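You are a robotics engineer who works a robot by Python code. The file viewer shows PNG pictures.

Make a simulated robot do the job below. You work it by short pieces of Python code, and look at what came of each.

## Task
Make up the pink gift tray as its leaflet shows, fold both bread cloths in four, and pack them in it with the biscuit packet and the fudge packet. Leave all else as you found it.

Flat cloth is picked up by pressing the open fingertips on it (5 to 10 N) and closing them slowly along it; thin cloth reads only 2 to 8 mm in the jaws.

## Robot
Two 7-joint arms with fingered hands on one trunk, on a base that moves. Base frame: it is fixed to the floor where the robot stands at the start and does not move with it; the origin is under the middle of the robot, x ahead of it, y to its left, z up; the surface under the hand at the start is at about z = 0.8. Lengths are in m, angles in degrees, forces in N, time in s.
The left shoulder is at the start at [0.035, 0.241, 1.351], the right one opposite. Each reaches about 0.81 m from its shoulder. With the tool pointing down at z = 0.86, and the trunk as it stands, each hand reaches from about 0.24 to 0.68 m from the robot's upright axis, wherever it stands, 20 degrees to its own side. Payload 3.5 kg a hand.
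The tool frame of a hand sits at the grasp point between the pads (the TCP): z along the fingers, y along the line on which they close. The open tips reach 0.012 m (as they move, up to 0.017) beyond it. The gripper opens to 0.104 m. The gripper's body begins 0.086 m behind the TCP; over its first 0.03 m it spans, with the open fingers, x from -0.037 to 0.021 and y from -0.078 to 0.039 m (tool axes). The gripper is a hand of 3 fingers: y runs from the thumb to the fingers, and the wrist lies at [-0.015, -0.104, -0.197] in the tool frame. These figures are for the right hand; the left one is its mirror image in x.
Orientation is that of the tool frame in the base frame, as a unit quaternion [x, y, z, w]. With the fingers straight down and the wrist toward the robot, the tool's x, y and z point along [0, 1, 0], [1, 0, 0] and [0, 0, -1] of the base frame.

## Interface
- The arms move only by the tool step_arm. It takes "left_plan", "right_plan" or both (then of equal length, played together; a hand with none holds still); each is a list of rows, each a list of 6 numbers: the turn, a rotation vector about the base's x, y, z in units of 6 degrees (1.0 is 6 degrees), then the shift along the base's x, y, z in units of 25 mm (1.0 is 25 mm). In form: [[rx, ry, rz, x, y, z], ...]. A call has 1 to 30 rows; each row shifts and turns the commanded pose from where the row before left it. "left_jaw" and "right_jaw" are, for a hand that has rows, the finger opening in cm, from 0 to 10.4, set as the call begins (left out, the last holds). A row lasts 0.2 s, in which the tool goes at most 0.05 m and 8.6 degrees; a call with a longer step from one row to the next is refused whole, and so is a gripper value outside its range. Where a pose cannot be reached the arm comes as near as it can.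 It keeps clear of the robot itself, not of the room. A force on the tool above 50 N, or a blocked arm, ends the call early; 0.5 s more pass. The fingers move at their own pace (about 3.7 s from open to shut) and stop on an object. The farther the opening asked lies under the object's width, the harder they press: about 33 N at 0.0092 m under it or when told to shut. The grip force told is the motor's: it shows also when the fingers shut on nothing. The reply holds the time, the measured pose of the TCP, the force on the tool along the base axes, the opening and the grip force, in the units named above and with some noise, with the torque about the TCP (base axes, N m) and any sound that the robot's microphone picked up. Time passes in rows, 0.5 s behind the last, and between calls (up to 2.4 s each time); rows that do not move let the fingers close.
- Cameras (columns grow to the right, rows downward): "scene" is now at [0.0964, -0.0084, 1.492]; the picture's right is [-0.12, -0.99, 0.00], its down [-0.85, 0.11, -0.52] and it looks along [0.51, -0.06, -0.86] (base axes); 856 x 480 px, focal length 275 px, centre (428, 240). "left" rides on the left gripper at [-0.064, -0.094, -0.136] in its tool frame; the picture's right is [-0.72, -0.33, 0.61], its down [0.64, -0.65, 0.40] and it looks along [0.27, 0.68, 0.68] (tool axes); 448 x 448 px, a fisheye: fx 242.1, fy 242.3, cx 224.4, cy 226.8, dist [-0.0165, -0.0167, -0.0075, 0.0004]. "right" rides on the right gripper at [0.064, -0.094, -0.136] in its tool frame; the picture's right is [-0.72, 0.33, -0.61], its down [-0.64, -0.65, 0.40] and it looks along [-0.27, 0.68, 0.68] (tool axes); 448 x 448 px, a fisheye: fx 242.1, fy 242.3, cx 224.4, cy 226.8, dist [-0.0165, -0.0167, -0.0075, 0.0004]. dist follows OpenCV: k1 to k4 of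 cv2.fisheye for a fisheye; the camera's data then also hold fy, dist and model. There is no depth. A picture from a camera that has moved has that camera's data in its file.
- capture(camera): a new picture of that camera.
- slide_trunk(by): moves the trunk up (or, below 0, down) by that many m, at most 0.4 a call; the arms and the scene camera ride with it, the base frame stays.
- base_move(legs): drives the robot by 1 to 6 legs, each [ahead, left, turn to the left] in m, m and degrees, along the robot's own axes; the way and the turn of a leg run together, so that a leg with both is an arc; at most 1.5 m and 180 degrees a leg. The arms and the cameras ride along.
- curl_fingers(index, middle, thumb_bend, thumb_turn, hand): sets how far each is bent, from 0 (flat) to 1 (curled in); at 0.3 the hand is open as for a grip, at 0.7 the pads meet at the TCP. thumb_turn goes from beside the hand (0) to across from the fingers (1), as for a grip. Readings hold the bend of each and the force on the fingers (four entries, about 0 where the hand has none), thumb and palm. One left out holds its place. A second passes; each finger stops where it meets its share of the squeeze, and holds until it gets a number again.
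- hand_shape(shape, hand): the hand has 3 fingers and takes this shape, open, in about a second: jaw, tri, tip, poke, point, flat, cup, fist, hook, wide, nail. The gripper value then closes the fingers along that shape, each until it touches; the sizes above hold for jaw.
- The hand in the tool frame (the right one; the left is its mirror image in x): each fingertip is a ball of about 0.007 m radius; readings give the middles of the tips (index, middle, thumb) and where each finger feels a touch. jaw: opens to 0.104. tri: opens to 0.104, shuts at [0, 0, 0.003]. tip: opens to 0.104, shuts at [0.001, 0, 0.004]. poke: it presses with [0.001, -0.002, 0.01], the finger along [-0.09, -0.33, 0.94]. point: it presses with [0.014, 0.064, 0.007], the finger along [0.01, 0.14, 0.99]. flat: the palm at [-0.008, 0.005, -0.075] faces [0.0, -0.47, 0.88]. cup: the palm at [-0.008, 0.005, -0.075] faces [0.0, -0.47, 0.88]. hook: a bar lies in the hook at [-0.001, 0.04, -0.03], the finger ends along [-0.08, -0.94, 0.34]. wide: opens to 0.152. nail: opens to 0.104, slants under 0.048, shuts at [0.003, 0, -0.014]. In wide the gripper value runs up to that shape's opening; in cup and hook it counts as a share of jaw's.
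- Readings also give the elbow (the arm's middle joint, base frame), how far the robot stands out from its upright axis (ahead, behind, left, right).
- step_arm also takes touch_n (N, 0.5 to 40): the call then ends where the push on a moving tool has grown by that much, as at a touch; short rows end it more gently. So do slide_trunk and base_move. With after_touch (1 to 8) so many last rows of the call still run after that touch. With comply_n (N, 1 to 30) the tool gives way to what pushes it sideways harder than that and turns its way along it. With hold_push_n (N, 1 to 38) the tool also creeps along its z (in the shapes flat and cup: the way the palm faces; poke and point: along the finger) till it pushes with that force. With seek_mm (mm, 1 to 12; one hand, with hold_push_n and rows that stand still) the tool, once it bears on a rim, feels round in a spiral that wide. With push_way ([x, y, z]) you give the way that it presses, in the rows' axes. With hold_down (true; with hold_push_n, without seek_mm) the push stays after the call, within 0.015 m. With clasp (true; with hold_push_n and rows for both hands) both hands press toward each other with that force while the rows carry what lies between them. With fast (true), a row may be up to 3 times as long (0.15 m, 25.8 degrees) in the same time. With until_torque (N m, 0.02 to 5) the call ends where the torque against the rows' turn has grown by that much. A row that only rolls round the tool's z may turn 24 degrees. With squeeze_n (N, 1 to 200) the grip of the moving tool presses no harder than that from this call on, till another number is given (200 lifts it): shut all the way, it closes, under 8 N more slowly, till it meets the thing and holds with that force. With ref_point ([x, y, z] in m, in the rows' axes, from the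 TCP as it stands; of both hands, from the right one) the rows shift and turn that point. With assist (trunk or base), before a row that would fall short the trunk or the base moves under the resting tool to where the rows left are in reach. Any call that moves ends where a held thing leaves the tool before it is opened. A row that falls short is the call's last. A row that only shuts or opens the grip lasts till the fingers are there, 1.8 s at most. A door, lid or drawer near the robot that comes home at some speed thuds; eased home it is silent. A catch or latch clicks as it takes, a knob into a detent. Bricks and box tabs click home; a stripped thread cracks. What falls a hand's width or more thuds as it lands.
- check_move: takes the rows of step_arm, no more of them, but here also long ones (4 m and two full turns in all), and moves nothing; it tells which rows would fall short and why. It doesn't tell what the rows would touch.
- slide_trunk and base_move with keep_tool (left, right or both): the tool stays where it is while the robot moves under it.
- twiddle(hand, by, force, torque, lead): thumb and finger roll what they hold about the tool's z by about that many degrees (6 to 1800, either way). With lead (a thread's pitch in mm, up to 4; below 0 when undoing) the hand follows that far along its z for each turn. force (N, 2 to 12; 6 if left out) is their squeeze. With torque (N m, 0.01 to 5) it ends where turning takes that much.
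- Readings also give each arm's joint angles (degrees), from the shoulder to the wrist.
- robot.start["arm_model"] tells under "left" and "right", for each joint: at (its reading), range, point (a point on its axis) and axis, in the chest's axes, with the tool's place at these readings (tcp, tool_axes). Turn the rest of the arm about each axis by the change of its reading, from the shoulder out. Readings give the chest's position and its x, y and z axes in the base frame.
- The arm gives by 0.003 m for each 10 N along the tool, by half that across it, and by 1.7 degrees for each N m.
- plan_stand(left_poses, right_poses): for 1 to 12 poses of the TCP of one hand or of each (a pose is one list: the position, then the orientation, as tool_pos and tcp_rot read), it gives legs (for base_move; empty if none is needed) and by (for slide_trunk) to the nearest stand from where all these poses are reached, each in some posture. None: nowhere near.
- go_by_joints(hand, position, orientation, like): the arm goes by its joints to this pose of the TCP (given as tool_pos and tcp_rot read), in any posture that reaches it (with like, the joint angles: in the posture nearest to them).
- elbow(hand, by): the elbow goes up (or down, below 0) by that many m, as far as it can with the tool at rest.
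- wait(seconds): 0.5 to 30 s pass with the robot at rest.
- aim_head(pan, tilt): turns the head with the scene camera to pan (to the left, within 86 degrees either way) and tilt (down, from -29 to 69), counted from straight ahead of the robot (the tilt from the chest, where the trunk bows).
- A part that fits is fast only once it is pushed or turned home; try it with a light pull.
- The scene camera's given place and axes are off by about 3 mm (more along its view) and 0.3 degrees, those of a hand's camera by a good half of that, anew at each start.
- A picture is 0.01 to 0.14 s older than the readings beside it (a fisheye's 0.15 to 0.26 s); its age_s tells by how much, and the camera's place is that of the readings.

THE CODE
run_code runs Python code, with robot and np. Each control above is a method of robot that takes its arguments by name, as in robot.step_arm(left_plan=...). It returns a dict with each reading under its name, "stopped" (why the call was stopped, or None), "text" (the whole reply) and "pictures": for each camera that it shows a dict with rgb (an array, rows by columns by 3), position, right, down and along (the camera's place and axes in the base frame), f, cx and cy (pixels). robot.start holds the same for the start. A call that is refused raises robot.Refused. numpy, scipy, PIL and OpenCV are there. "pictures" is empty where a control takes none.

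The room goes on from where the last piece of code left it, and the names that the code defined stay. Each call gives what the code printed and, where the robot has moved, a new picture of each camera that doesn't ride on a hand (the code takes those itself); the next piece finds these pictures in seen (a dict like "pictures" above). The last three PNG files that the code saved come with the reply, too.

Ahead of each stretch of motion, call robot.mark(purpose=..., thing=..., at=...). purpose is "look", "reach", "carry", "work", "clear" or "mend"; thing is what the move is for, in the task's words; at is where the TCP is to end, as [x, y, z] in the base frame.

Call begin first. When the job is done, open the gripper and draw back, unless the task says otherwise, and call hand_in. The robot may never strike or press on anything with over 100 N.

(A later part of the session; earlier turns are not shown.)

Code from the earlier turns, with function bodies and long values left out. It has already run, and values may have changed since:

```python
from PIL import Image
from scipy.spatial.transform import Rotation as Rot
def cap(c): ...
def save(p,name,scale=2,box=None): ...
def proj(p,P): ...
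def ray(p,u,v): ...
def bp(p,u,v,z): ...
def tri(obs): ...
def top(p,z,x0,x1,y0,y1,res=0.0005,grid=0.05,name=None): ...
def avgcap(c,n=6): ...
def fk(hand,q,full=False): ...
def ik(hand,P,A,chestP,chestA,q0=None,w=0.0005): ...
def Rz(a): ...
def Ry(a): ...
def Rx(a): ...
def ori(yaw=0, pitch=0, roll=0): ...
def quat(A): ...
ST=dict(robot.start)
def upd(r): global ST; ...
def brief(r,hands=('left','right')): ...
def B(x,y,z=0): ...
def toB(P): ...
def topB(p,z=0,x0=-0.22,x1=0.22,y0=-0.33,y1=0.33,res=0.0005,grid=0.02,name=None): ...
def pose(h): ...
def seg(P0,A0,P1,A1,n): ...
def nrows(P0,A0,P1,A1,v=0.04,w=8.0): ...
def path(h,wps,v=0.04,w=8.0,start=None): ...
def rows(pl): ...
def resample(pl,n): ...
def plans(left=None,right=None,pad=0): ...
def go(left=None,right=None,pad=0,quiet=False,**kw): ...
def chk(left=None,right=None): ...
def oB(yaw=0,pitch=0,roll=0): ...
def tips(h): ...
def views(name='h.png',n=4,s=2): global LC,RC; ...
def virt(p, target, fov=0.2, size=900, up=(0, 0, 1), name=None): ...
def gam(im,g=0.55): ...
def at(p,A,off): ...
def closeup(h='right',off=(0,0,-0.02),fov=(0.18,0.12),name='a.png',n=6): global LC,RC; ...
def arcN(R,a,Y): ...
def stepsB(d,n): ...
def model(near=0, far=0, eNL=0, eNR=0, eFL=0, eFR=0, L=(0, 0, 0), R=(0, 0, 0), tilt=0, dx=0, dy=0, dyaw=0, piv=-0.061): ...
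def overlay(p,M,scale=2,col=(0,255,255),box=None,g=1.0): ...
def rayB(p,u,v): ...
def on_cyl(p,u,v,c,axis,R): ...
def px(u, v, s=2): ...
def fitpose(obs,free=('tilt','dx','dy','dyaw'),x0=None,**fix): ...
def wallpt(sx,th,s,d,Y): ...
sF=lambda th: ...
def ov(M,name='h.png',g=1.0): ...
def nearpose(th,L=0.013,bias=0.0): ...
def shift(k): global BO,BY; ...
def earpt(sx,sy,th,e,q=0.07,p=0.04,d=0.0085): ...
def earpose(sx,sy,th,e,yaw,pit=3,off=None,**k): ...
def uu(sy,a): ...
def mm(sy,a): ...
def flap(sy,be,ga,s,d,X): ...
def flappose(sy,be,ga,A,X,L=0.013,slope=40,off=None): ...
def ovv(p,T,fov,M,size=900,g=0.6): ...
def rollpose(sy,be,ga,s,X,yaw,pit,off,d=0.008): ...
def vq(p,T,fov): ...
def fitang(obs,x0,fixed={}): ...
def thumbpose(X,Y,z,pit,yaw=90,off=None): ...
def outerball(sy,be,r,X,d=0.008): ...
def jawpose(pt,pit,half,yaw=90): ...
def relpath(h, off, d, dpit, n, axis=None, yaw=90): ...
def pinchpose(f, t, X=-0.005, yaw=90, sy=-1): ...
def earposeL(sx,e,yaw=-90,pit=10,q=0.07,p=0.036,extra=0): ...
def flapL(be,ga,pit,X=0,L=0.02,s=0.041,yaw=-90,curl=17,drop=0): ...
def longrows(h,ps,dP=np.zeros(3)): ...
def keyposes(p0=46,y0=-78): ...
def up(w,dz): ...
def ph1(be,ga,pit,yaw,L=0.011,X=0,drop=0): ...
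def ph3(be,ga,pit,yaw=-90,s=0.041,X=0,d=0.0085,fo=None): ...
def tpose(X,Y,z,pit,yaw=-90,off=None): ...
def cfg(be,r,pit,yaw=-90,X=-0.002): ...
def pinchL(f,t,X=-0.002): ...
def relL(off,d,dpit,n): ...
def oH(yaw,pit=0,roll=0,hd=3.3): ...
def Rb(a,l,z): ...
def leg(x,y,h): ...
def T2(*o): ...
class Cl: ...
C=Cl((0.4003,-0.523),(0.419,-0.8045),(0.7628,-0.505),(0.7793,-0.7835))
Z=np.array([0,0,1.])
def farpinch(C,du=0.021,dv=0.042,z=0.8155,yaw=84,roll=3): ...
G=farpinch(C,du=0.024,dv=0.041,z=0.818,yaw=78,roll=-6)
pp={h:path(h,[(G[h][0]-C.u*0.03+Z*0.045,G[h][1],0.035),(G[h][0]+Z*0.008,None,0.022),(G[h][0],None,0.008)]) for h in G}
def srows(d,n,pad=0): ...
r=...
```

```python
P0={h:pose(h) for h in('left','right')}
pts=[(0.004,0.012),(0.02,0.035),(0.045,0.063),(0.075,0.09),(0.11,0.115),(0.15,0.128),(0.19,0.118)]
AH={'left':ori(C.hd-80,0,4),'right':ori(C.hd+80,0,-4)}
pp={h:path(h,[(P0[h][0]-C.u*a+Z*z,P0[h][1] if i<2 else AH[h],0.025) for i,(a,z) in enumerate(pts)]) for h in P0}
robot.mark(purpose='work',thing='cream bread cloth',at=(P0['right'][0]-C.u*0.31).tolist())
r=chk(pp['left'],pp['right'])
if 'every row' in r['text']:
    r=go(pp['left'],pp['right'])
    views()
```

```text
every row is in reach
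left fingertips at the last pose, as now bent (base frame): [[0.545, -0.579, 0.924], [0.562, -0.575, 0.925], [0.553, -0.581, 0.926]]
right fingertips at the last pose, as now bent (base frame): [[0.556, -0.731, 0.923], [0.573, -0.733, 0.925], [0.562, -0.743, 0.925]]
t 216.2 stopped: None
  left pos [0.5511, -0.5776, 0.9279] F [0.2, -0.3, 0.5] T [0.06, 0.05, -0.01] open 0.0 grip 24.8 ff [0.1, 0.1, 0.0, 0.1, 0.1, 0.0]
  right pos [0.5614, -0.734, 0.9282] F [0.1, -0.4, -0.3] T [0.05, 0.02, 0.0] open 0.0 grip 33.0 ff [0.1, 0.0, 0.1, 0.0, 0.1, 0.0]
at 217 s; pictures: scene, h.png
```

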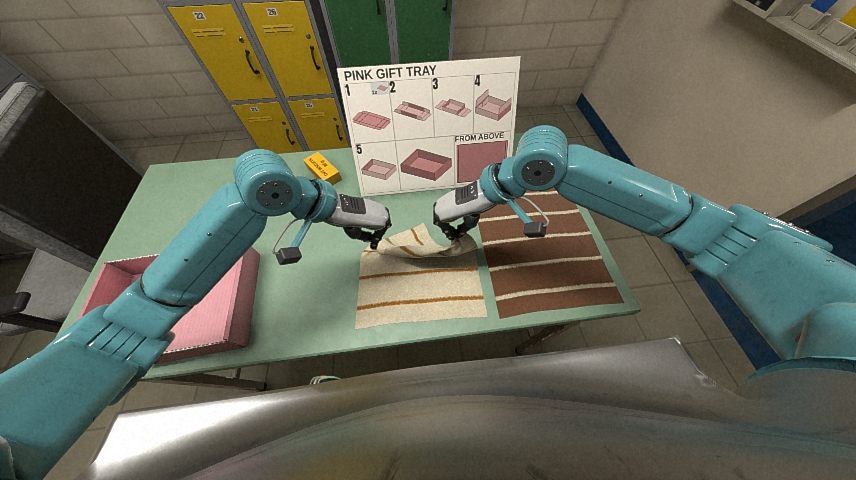

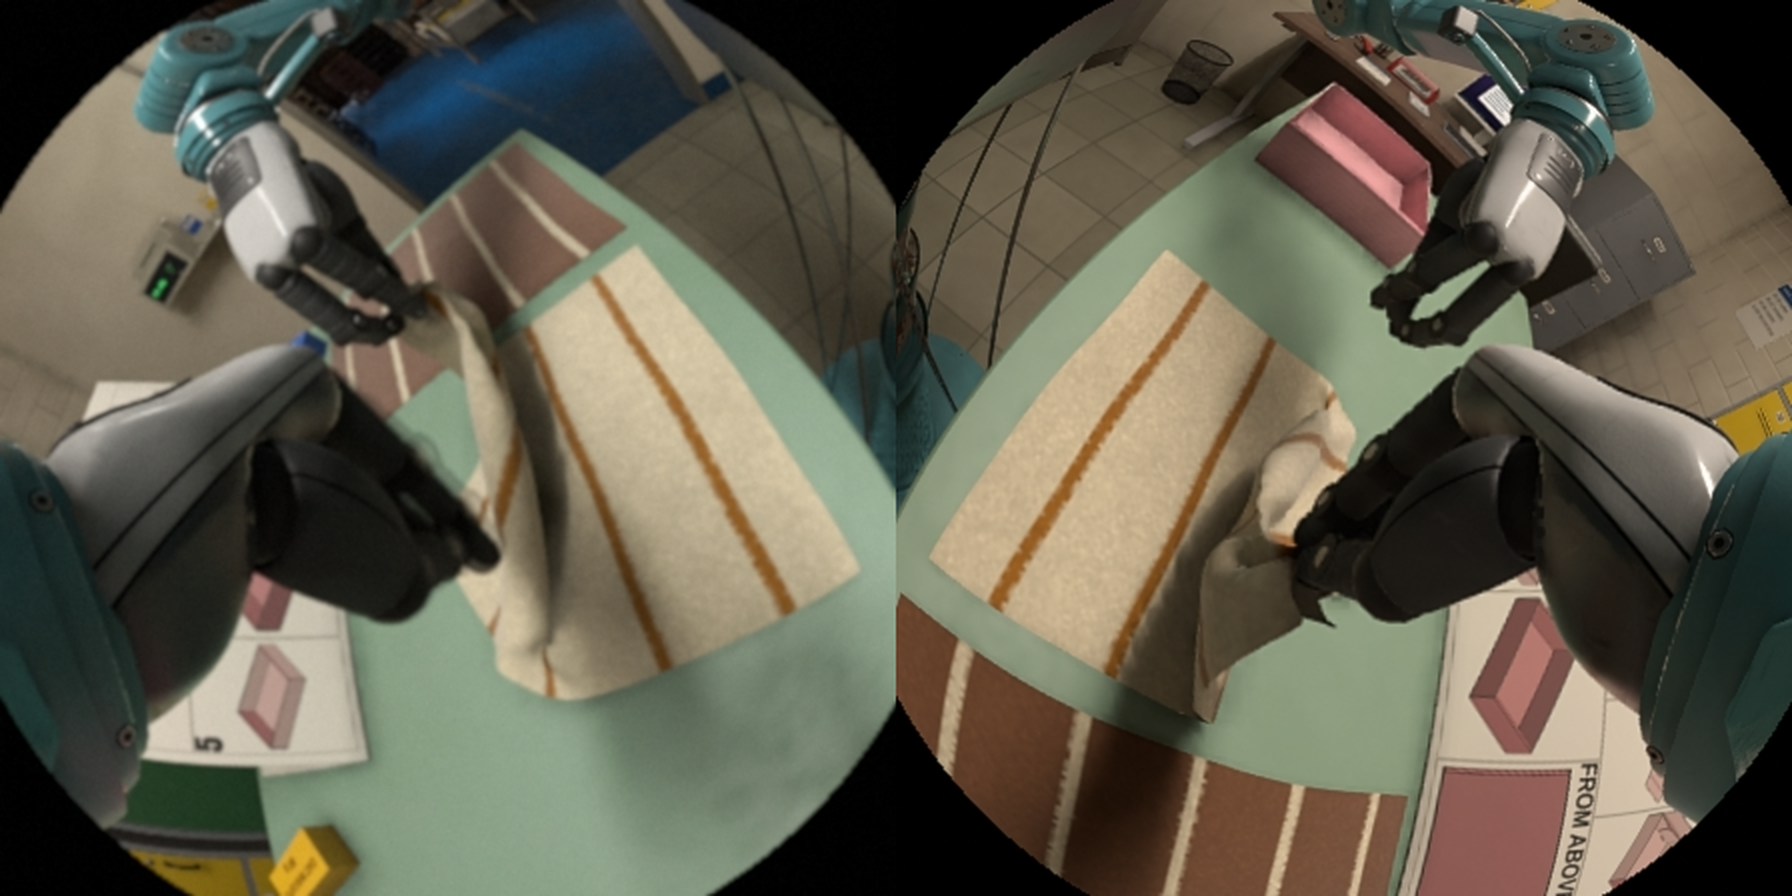

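```python
print(ST['left_fingertips'],ST['left_bend'],ST['right_fingertips'],ST['right_bend'])
SC=avgcap('scene',10);LC=avgcap('left',6);RC=avgcap('right',6)
top(SC,0.803,0.38,0.82,-0.9,-0.42,0.0005,0.05,'a.png')
Image.fromarray(np.hstack([ovv(LC,[0.6,-0.64,0.84],0.36,None,g=0.8),ovv(RC,[0.6,-0.66,0.84],0.36,None,g=0.8)])).save('b.png')
```

```text
[[-0.006, -0.0041, 0.0007], [0.0146, 0.0037, 0.0042], [0.0023, 0.006, -0.0045]] [0.73, 0.71, 0.74, 1.0] [[0.0058, 0.0013, 0.0038], [-0.0111, 0.0023, 0.0021], [-0.0008, -0.0077, 0.0029]] [0.71, 0.71, 0.69, 1.0]
at 217 s; pictures: a.png, b.png
```

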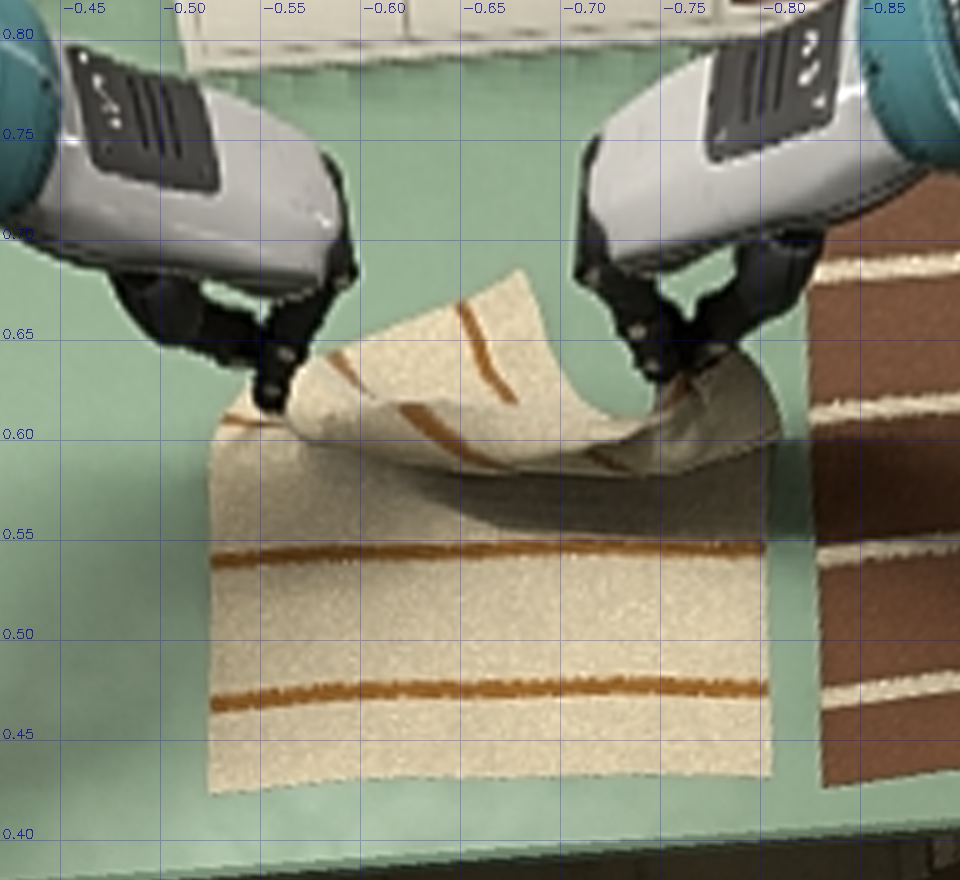

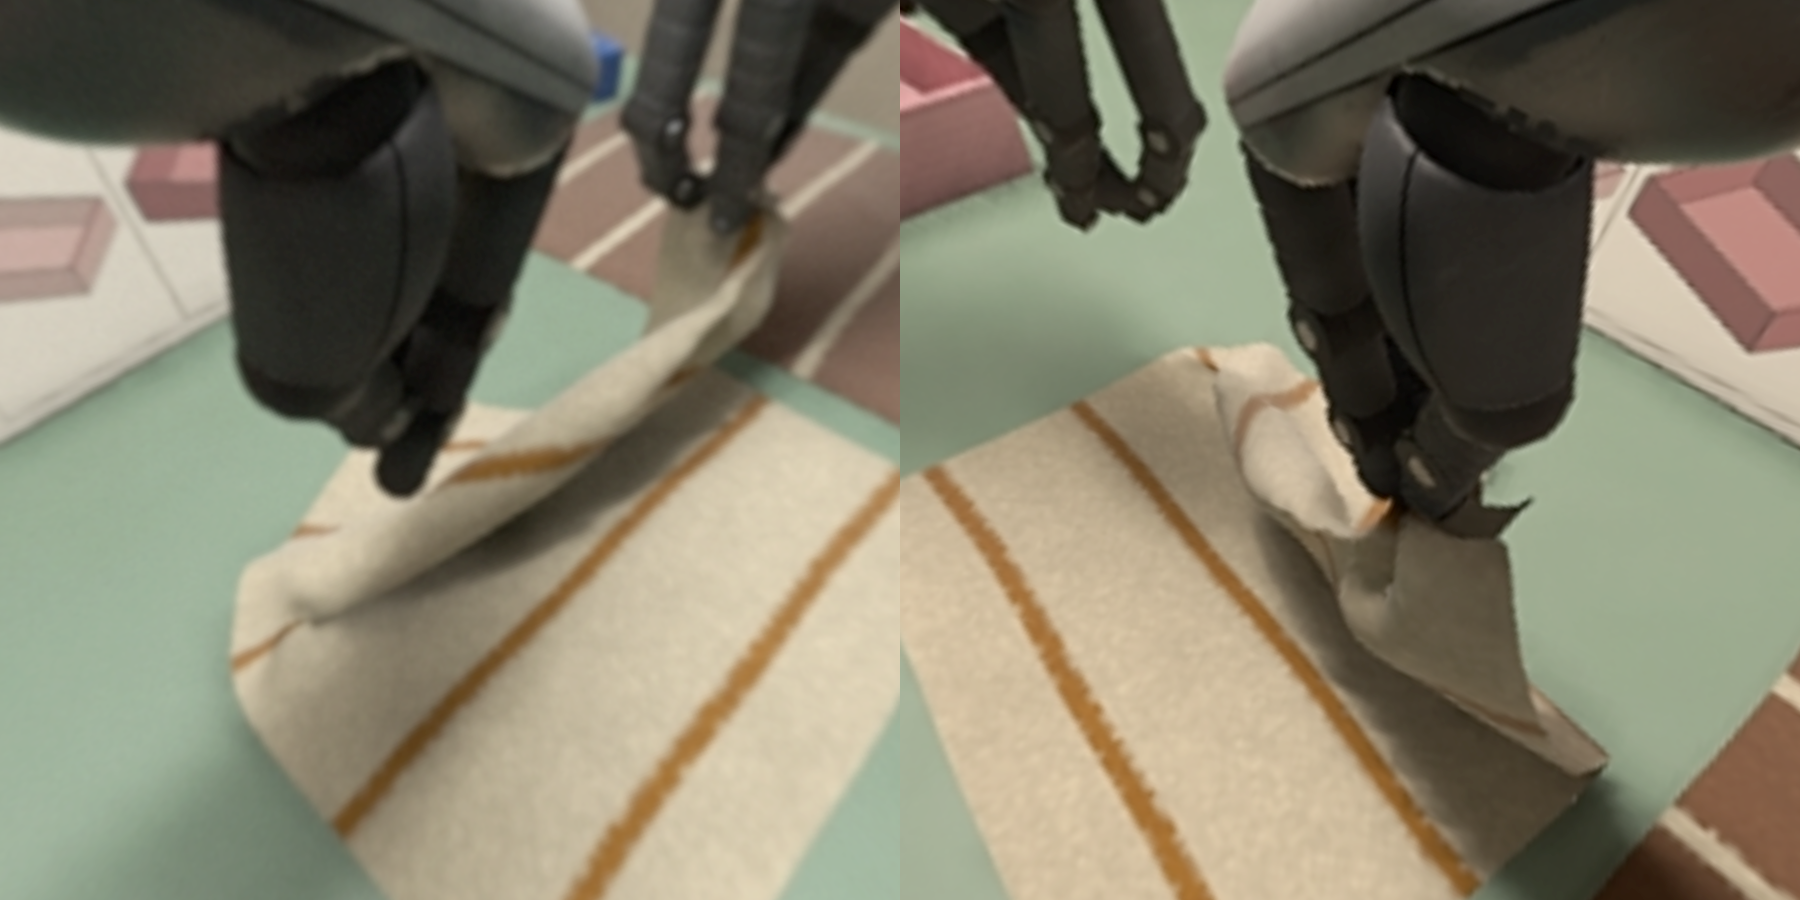

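```python
K=np.array([0.679,-0.681,0]);e1=np.array([-0.417,0.909,0]);e2=np.array([-0.909,-0.417,0])
A=ori(-65,0,0);Pg=K+e1*(0.013+0.027)+e2*0.025+Z*0.8175
pL=path('left',[(Pg+Z*0.095+np.array([0,0.025,0]),A,0.022),(Pg+Z*0.02,None,0.022),(Pg,None,0.01)])
print(len(pL),Pg)
robot.mark(purpose='mend',thing='cream bread cloth',at=Pg.tolist())
r=chk(pL)
if 'every row' in r['text']:
    r=go(pL,left_jaw=4.0)
    r=upd(robot.step_arm(left_plan=srows([0,0,-0.003],2,2),hold_push_n=7,push_way=[0,0,-1]));brief(r)
    print(r['left_fingertips'])
    views()
```

```text
12 [ 0.639595 -0.655065  0.8175  ]
every row is in reach
left fingertips at the last pose, as now bent (base frame): [[0.631, -0.656, 0.815], [0.654, -0.652, 0.812], [0.645, -0.658, 0.821]]
t 219.4 stopped: None
  left pos [0.6398, -0.6545, 0.8164] F [-0.2, -0.3, 0.4] T [0.06, -0.02, 0.02] open 0.0412 grip 0.1 ff [0.0, 0.0, 0.0, 0.0, 0.0, 0.0]
t 220.7 stopped: None
  left pos [0.6404, -0.6559, 0.8127] F [-0.2, 0.9, 8.9] T [0.0, 0.01, -0.02] open 0.0377 grip 0.1 ff [0.1, 0.0, 0.0, 0.0, 0.0, 0.1]
  right pos [0.5614, -0.7339, 0.9282] F [0.7, 0.0, -0.5] T [0.01, 0.11, 0.05] open 0.0 grip 33.0 ff [0.0, 0.0, 0.0, 0.1, 0.0, 0.0]
  >> left_mean force: [-0.31, 0.87, 8.5]
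  >> right_mean force: [0.23, -0.17, -0.23]
[[-0.0057, 0.0265, 0.0036], [0.0112, 0.0265, 0.0045], [0.0003, -0.0283, 0.0037]]
at 221 s; pictures: scene, h.png
```

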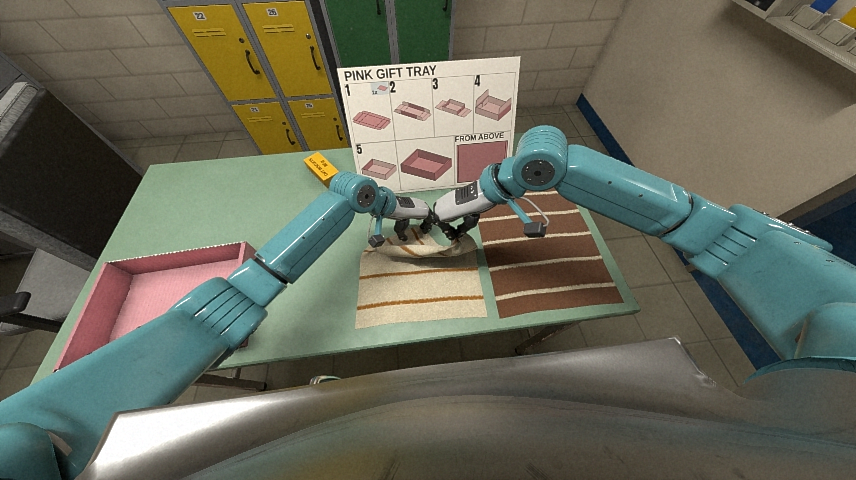

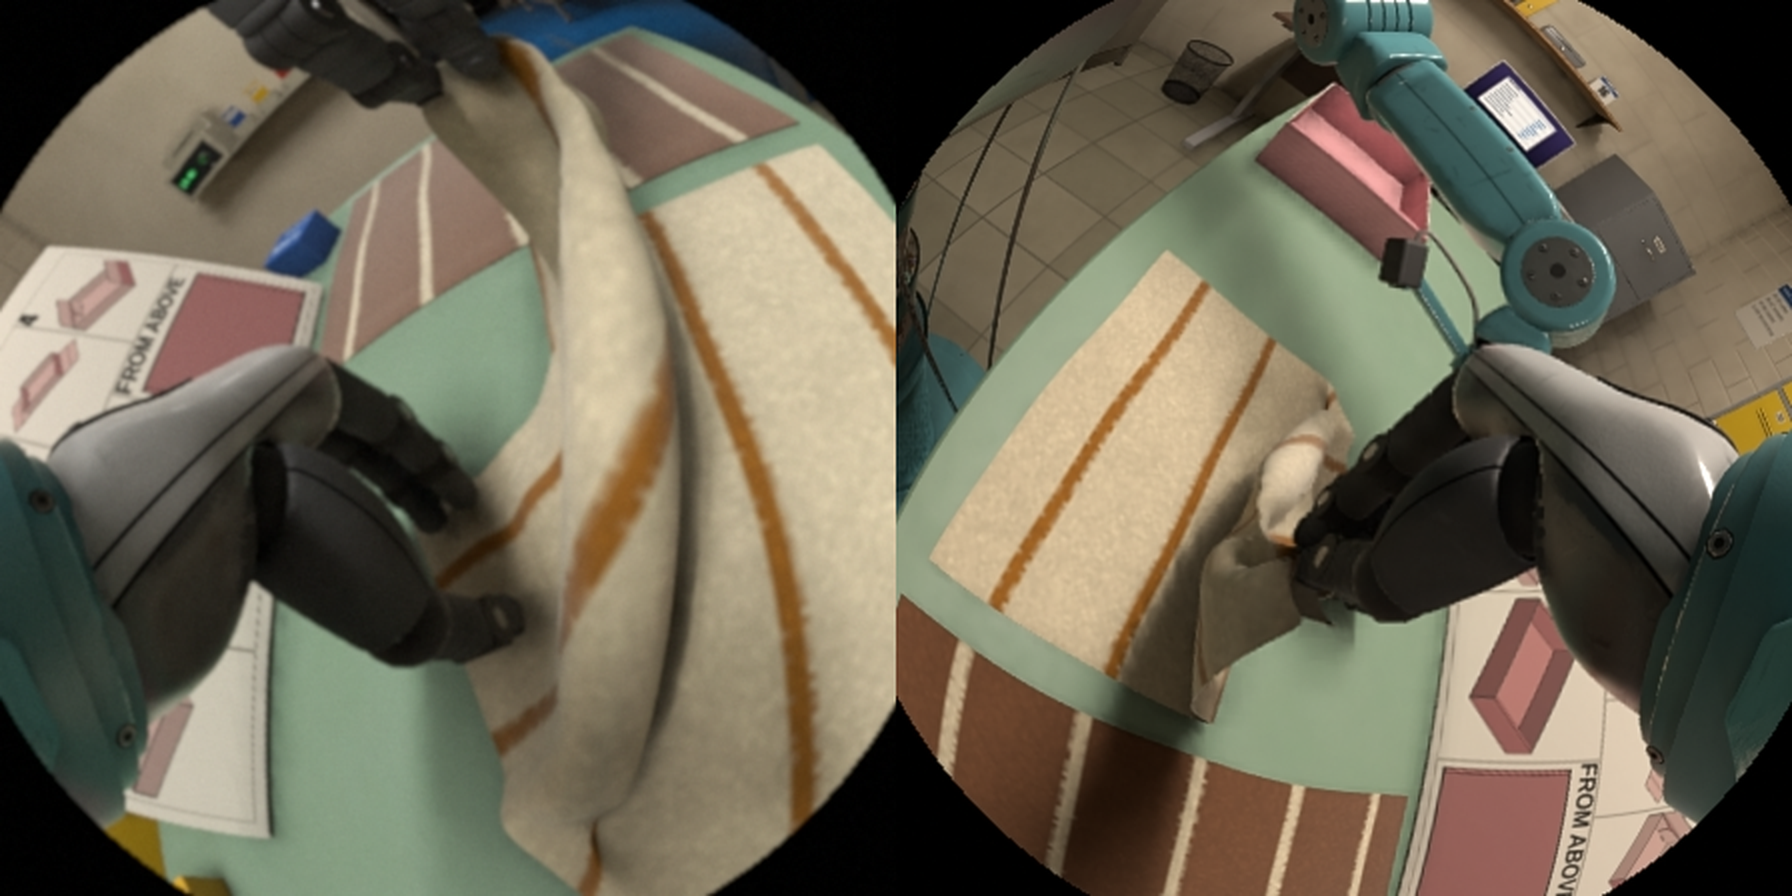

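```python
r=upd(robot.step_arm(left_plan=srows(e1*0.012,7,3),left_jaw=0,squeeze_n=12,hold_push_n=7,push_way=[0,0,-1]));brief(r)
print(r['left_fingertips'],r['left_bend'])
views()
```

```text
t 222.9 stopped: None
  left pos [0.6356, -0.6445, 0.8131] F [-0.1, -0.4, 6.7] T [0.1, 0.01, -0.01] open 0.0 grip 12.0 ff [0.0, 0.1, 0.0, 0.0, 0.6, 0.0]
  right pos [0.5616, -0.7339, 0.9283] F [0.3, 0.1, 0.0] T [-0.03, 0.03, 0.01] open 0.0 grip 33.1 ff [0.0, 0.1, 0.1, 0.0, 0.1, 0.1]
  >> left_mean force: [0.21, -1.87, 7.45]
  >> right_mean force: [0.29, -0.23, -0.23]
[[-0.0069, 0.0016, 0.0035], [0.0114, 0.0037, 0.0043], [0.0024, -0.0085, 0.0049]] [0.7, 0.71, 0.7, 1.0]
at 223 s; pictures: scene, h.png
```

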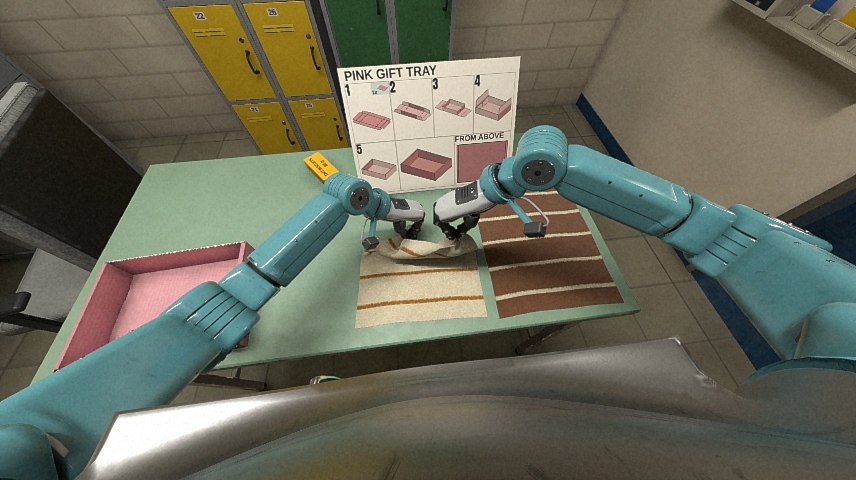

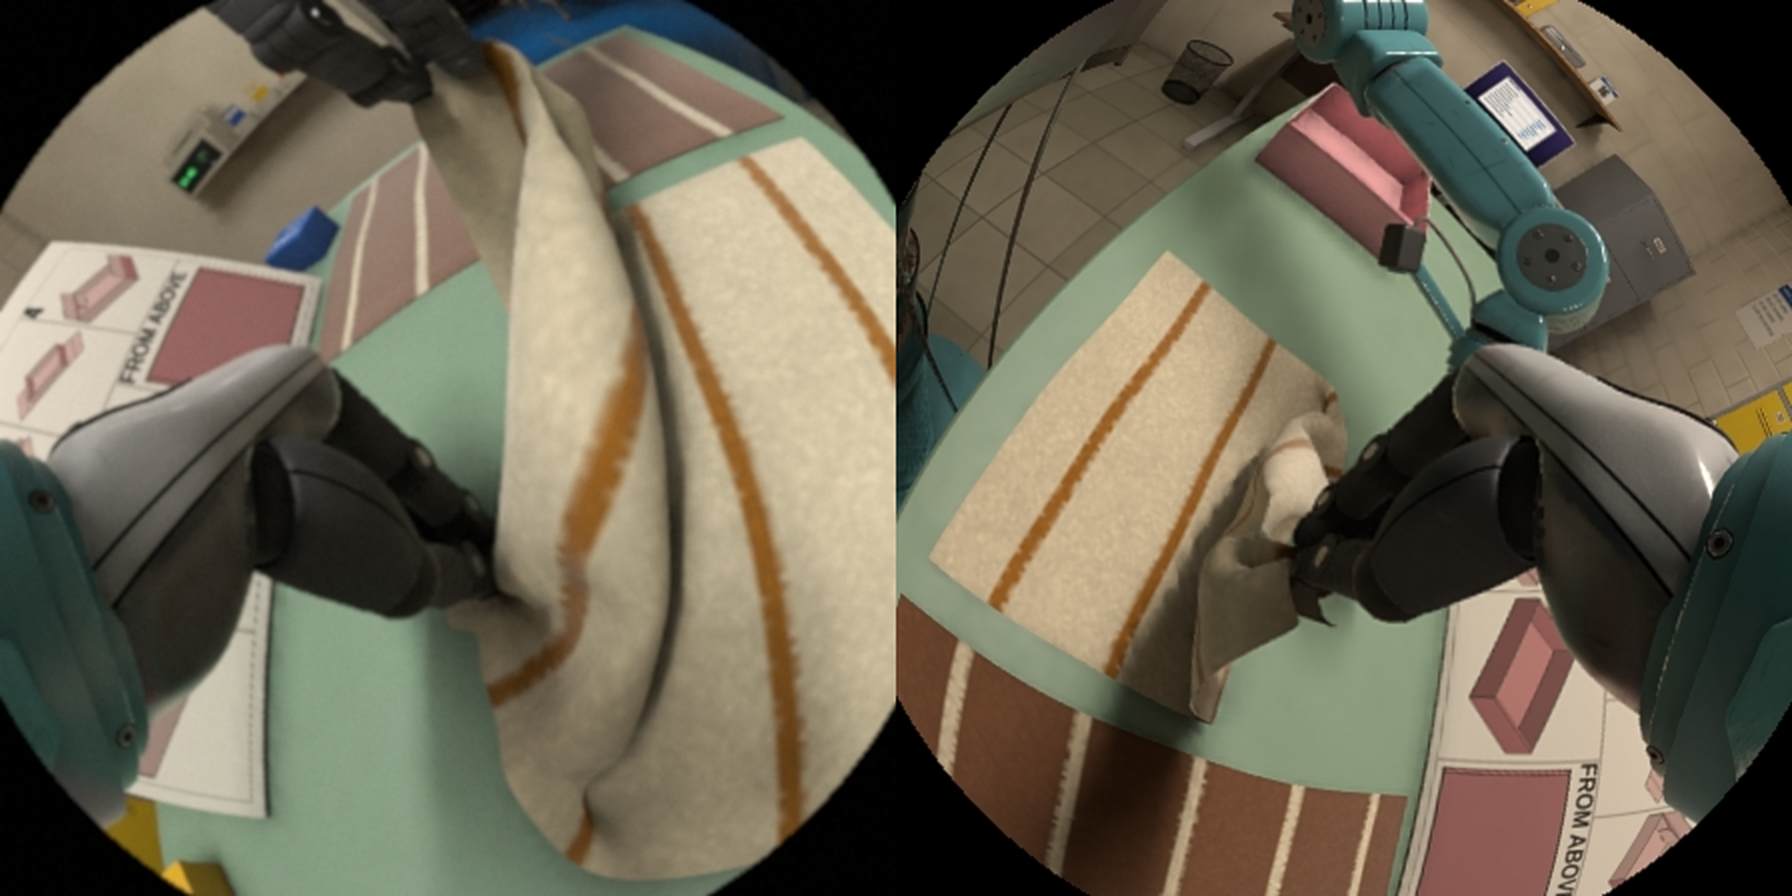

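```python
wl=[(np.array([0.634,-0.638,0.83]),None,0.015),(np.array([0.622,-0.612,0.865]),ori(-55),0.025),(np.array([0.595,-0.578,0.897]),ori(-42),0.025),(np.array([0.558,-0.556,0.913]),ori(-32),0.025)]
pL=path('left',wl)
robot.mark(purpose='work',thing='cream bread cloth',at=wl[-1][0].tolist())
r=chk(pL)
if 'every row' in r['text']:
    r=go(pL);print(r['left_fingertips'])
    views()
    SC=avgcap('scene',10)
    top(SC,0.803,0.38,0.82,-0.9,-0.42,0.0005,0.05,'a.png')
```

```text
every row is in reach
left fingertips at the last pose, as now bent (base frame): [[0.555, -0.564, 0.905], [0.566, -0.548, 0.905], [0.55, -0.55, 0.905]]
t 225.2 stopped: None
  left pos [0.5569, -0.5556, 0.9102] F [0.5, -3.6, 0.3] T [0.09, 0.04, 0.05] open 0.0 grip 11.4 ff [0.0, 0.1, 0.0, 0.1, 0.0, 0.0]
[[-0.0056, 0.0033, 0.005], [0.0114, 0.0037, 0.0043], [0.0024, -0.0085, 0.0049]]
at 226 s; pictures: scene, h.png, a.png
```

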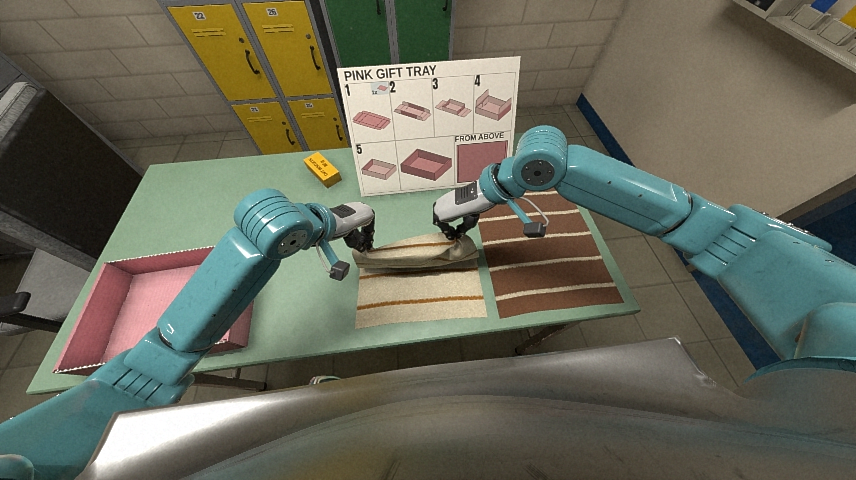

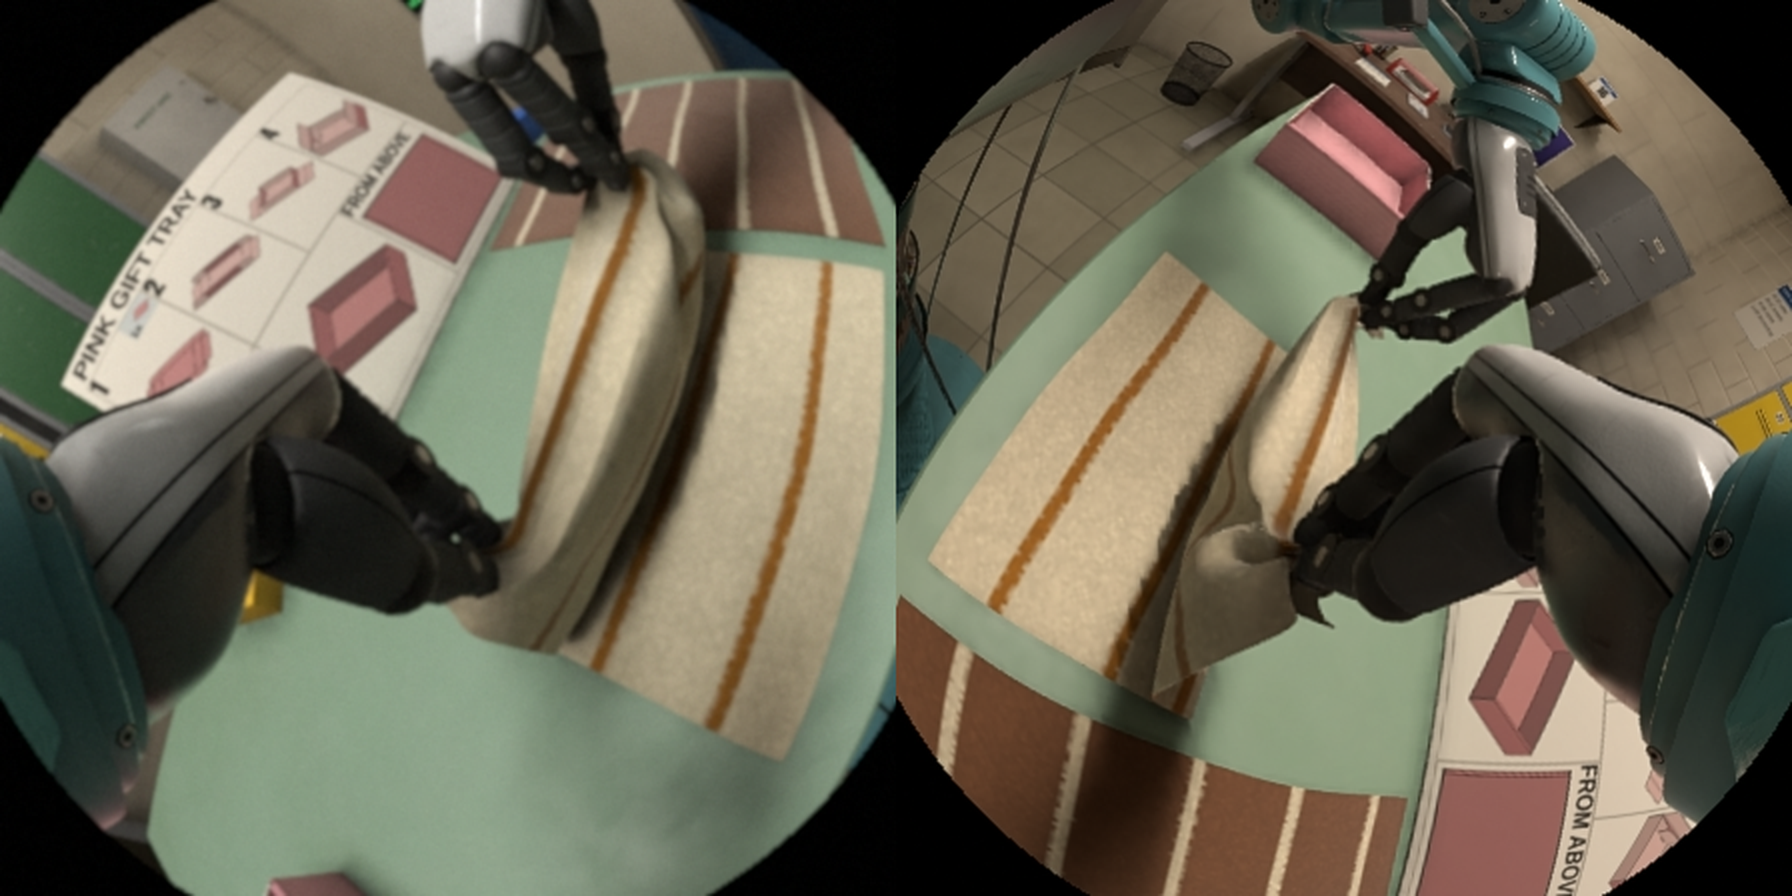

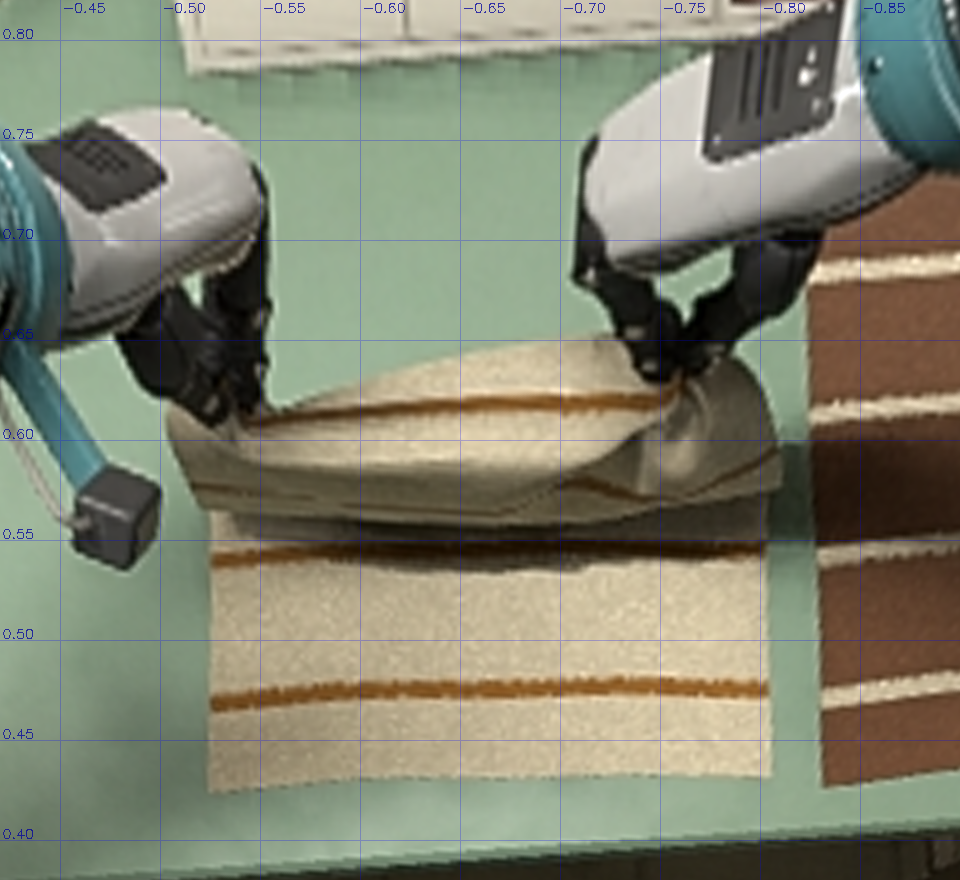

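```python
PL,AL=pose('left');PR,AR=pose('right')
tilt=lambda A,d: Rot.from_rotvec(C.v*np.radians(-d)).as_matrix()@A   # wrist toward the robot
print((tilt(AR,15)@np.array([0,-0.104,-0.197])).round(3))
wl=[(np.array([0.53,-0.555,0.893]),tilt(AL,4),0.02),(np.array([0.505,-0.554,0.865]),tilt(AL,8),0.02),(np.array([0.487,-0.553,0.835]),tilt(AL,10),0.02)]
wr=[(np.array([0.53,-0.731,0.902]),tilt(AR,5),0.025),(np.array([0.50,-0.730,0.869]),tilt(AR,10),0.025),(np.array([0.48,-0.729,0.835]),tilt(AR,14),0.02)]
pL=path('left',wl);pR=path('right',wr);print(len(pL),len(pR))
robot.mark(purpose='work',thing='cream bread cloth',at=wr[-1][0].tolist())
r=chk(pL,pR)
if 'every row' in r['text']:
    r=go(pL,pR)
    views()
    SC=avgcap('scene',10)
    top(SC,0.806,0.36,0.72,-0.9,-0.42,0.0005,0.02,'a.png')
```

```text
[-0.076 -0.103  0.182]
7 7
every row is in reach
left fingertips at the last pose, as now bent (base frame): [[0.488, -0.56, 0.829], [0.497, -0.546, 0.832], [0.481, -0.546, 0.829]]
right fingertips at the last pose, as now bent (base frame): [[0.476, -0.727, 0.829], [0.492, -0.729, 0.834], [0.481, -0.738, 0.833]]
t 227.3 stopped: None
  left pos [0.4866, -0.5531, 0.8347] F [-0.4, -1.9, 0.1] T [0.03, -0.03, 0.08] open 0.0 grip 12.0 ff [0.0, 0.1, 0.1, 0.1, 0.0, 0.1]
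  right pos [0.4795, -0.7297, 0.8346] F [0.0, 1.6, 0.0] T [0.07, 0.02, 0.01] open 0.0 grip 33.2 ff [0.0, 0.1, 0.1, 0.0, 0.0, 0.0]
at 227 s; pictures: scene, h.png, a.png
```

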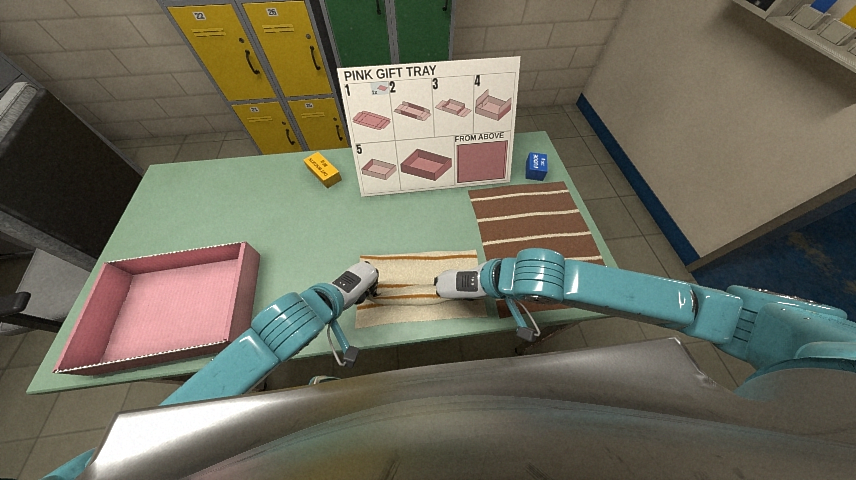

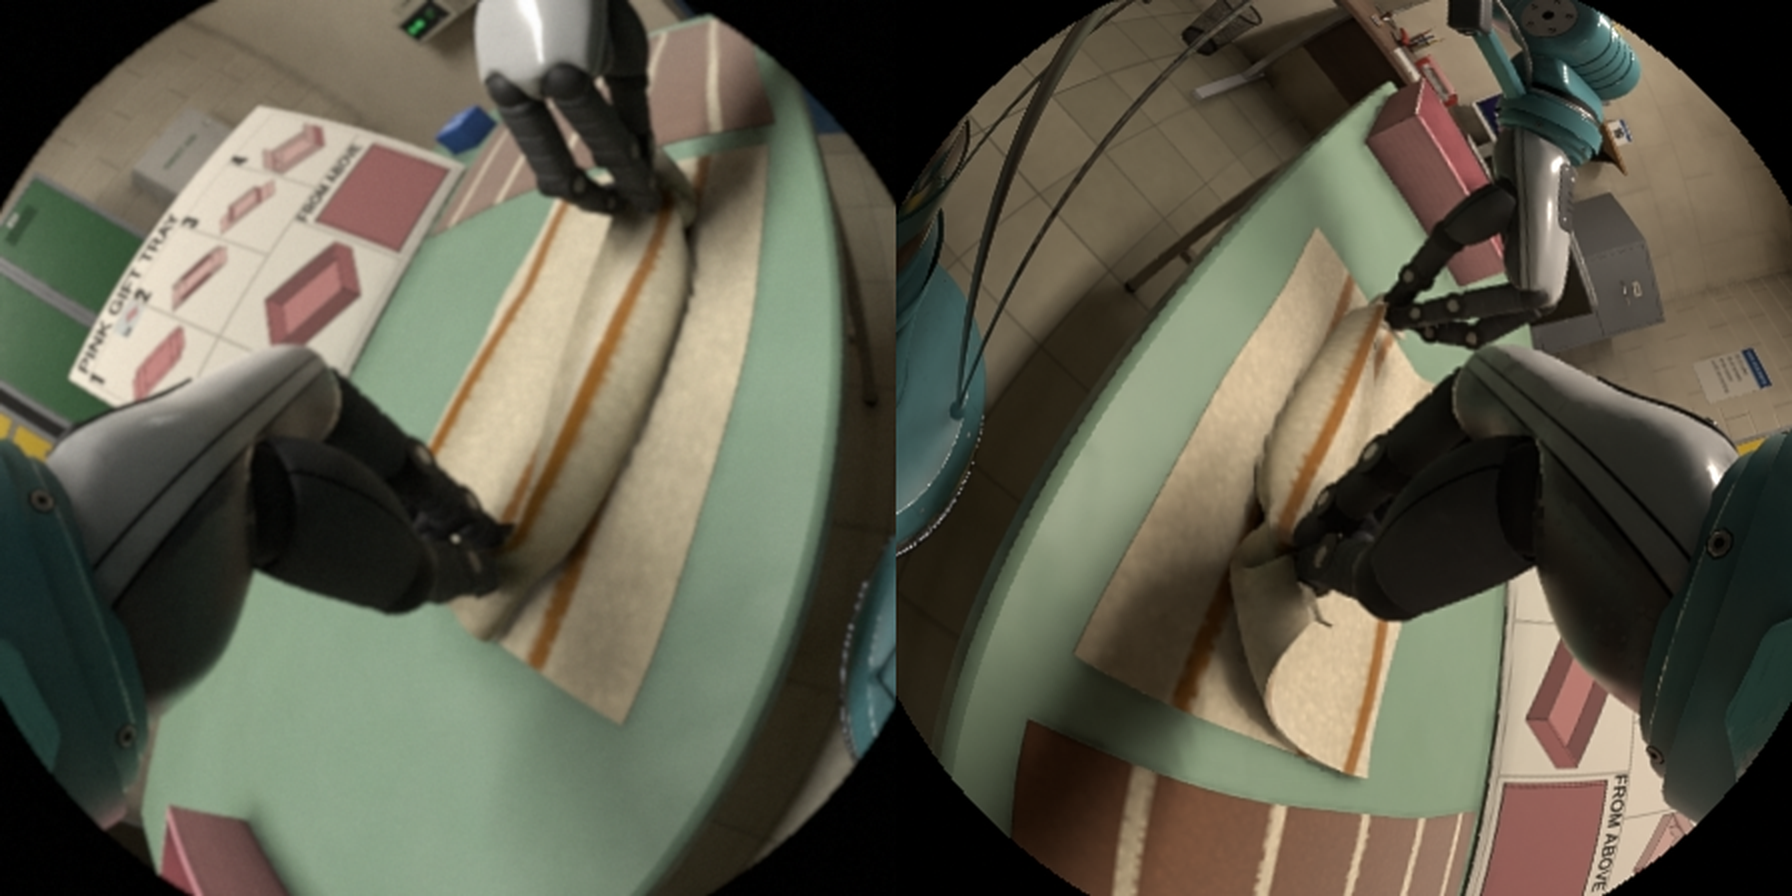

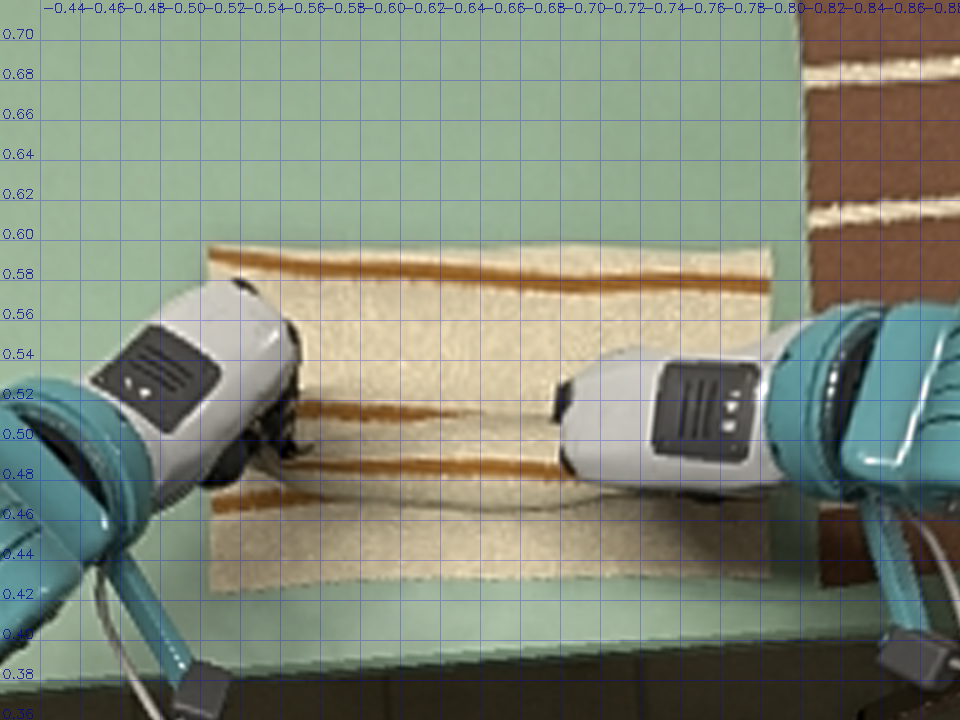

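```python
LC=avgcap('left',6);RC=avgcap('right',6)
Image.fromarray(np.hstack([ovv(RC,[0.535,-0.79,0.812],0.2,None,g=0.75),ovv(RC,[0.50,-0.60,0.82],0.2,None,g=0.75)])).save('a.png')
Image.fromarray(np.hstack([ovv(LC,[0.50,-0.56,0.812],0.2,None,g=0.75),ovv(LC,[0.52,-0.70,0.82],0.22,None,g=0.75)])).save('b.png')
print(RC['position'],LC['position'],ST["right joints allow a turn about the tool's z of"],[ (k,v) for k,v in ST.items() if 'allow' in k])
```

```text
[ 0.3666 -0.8154  0.9399] [ 0.3527 -0.5582  0.9493] [70.0, -220.0] [("left joints allow a turn about the tool's z of", [280.0, -50.0]), ("right joints allow a turn about the tool's z of", [70.0, -220.0])]
at 227 s; pictures: a.png, b.png
```

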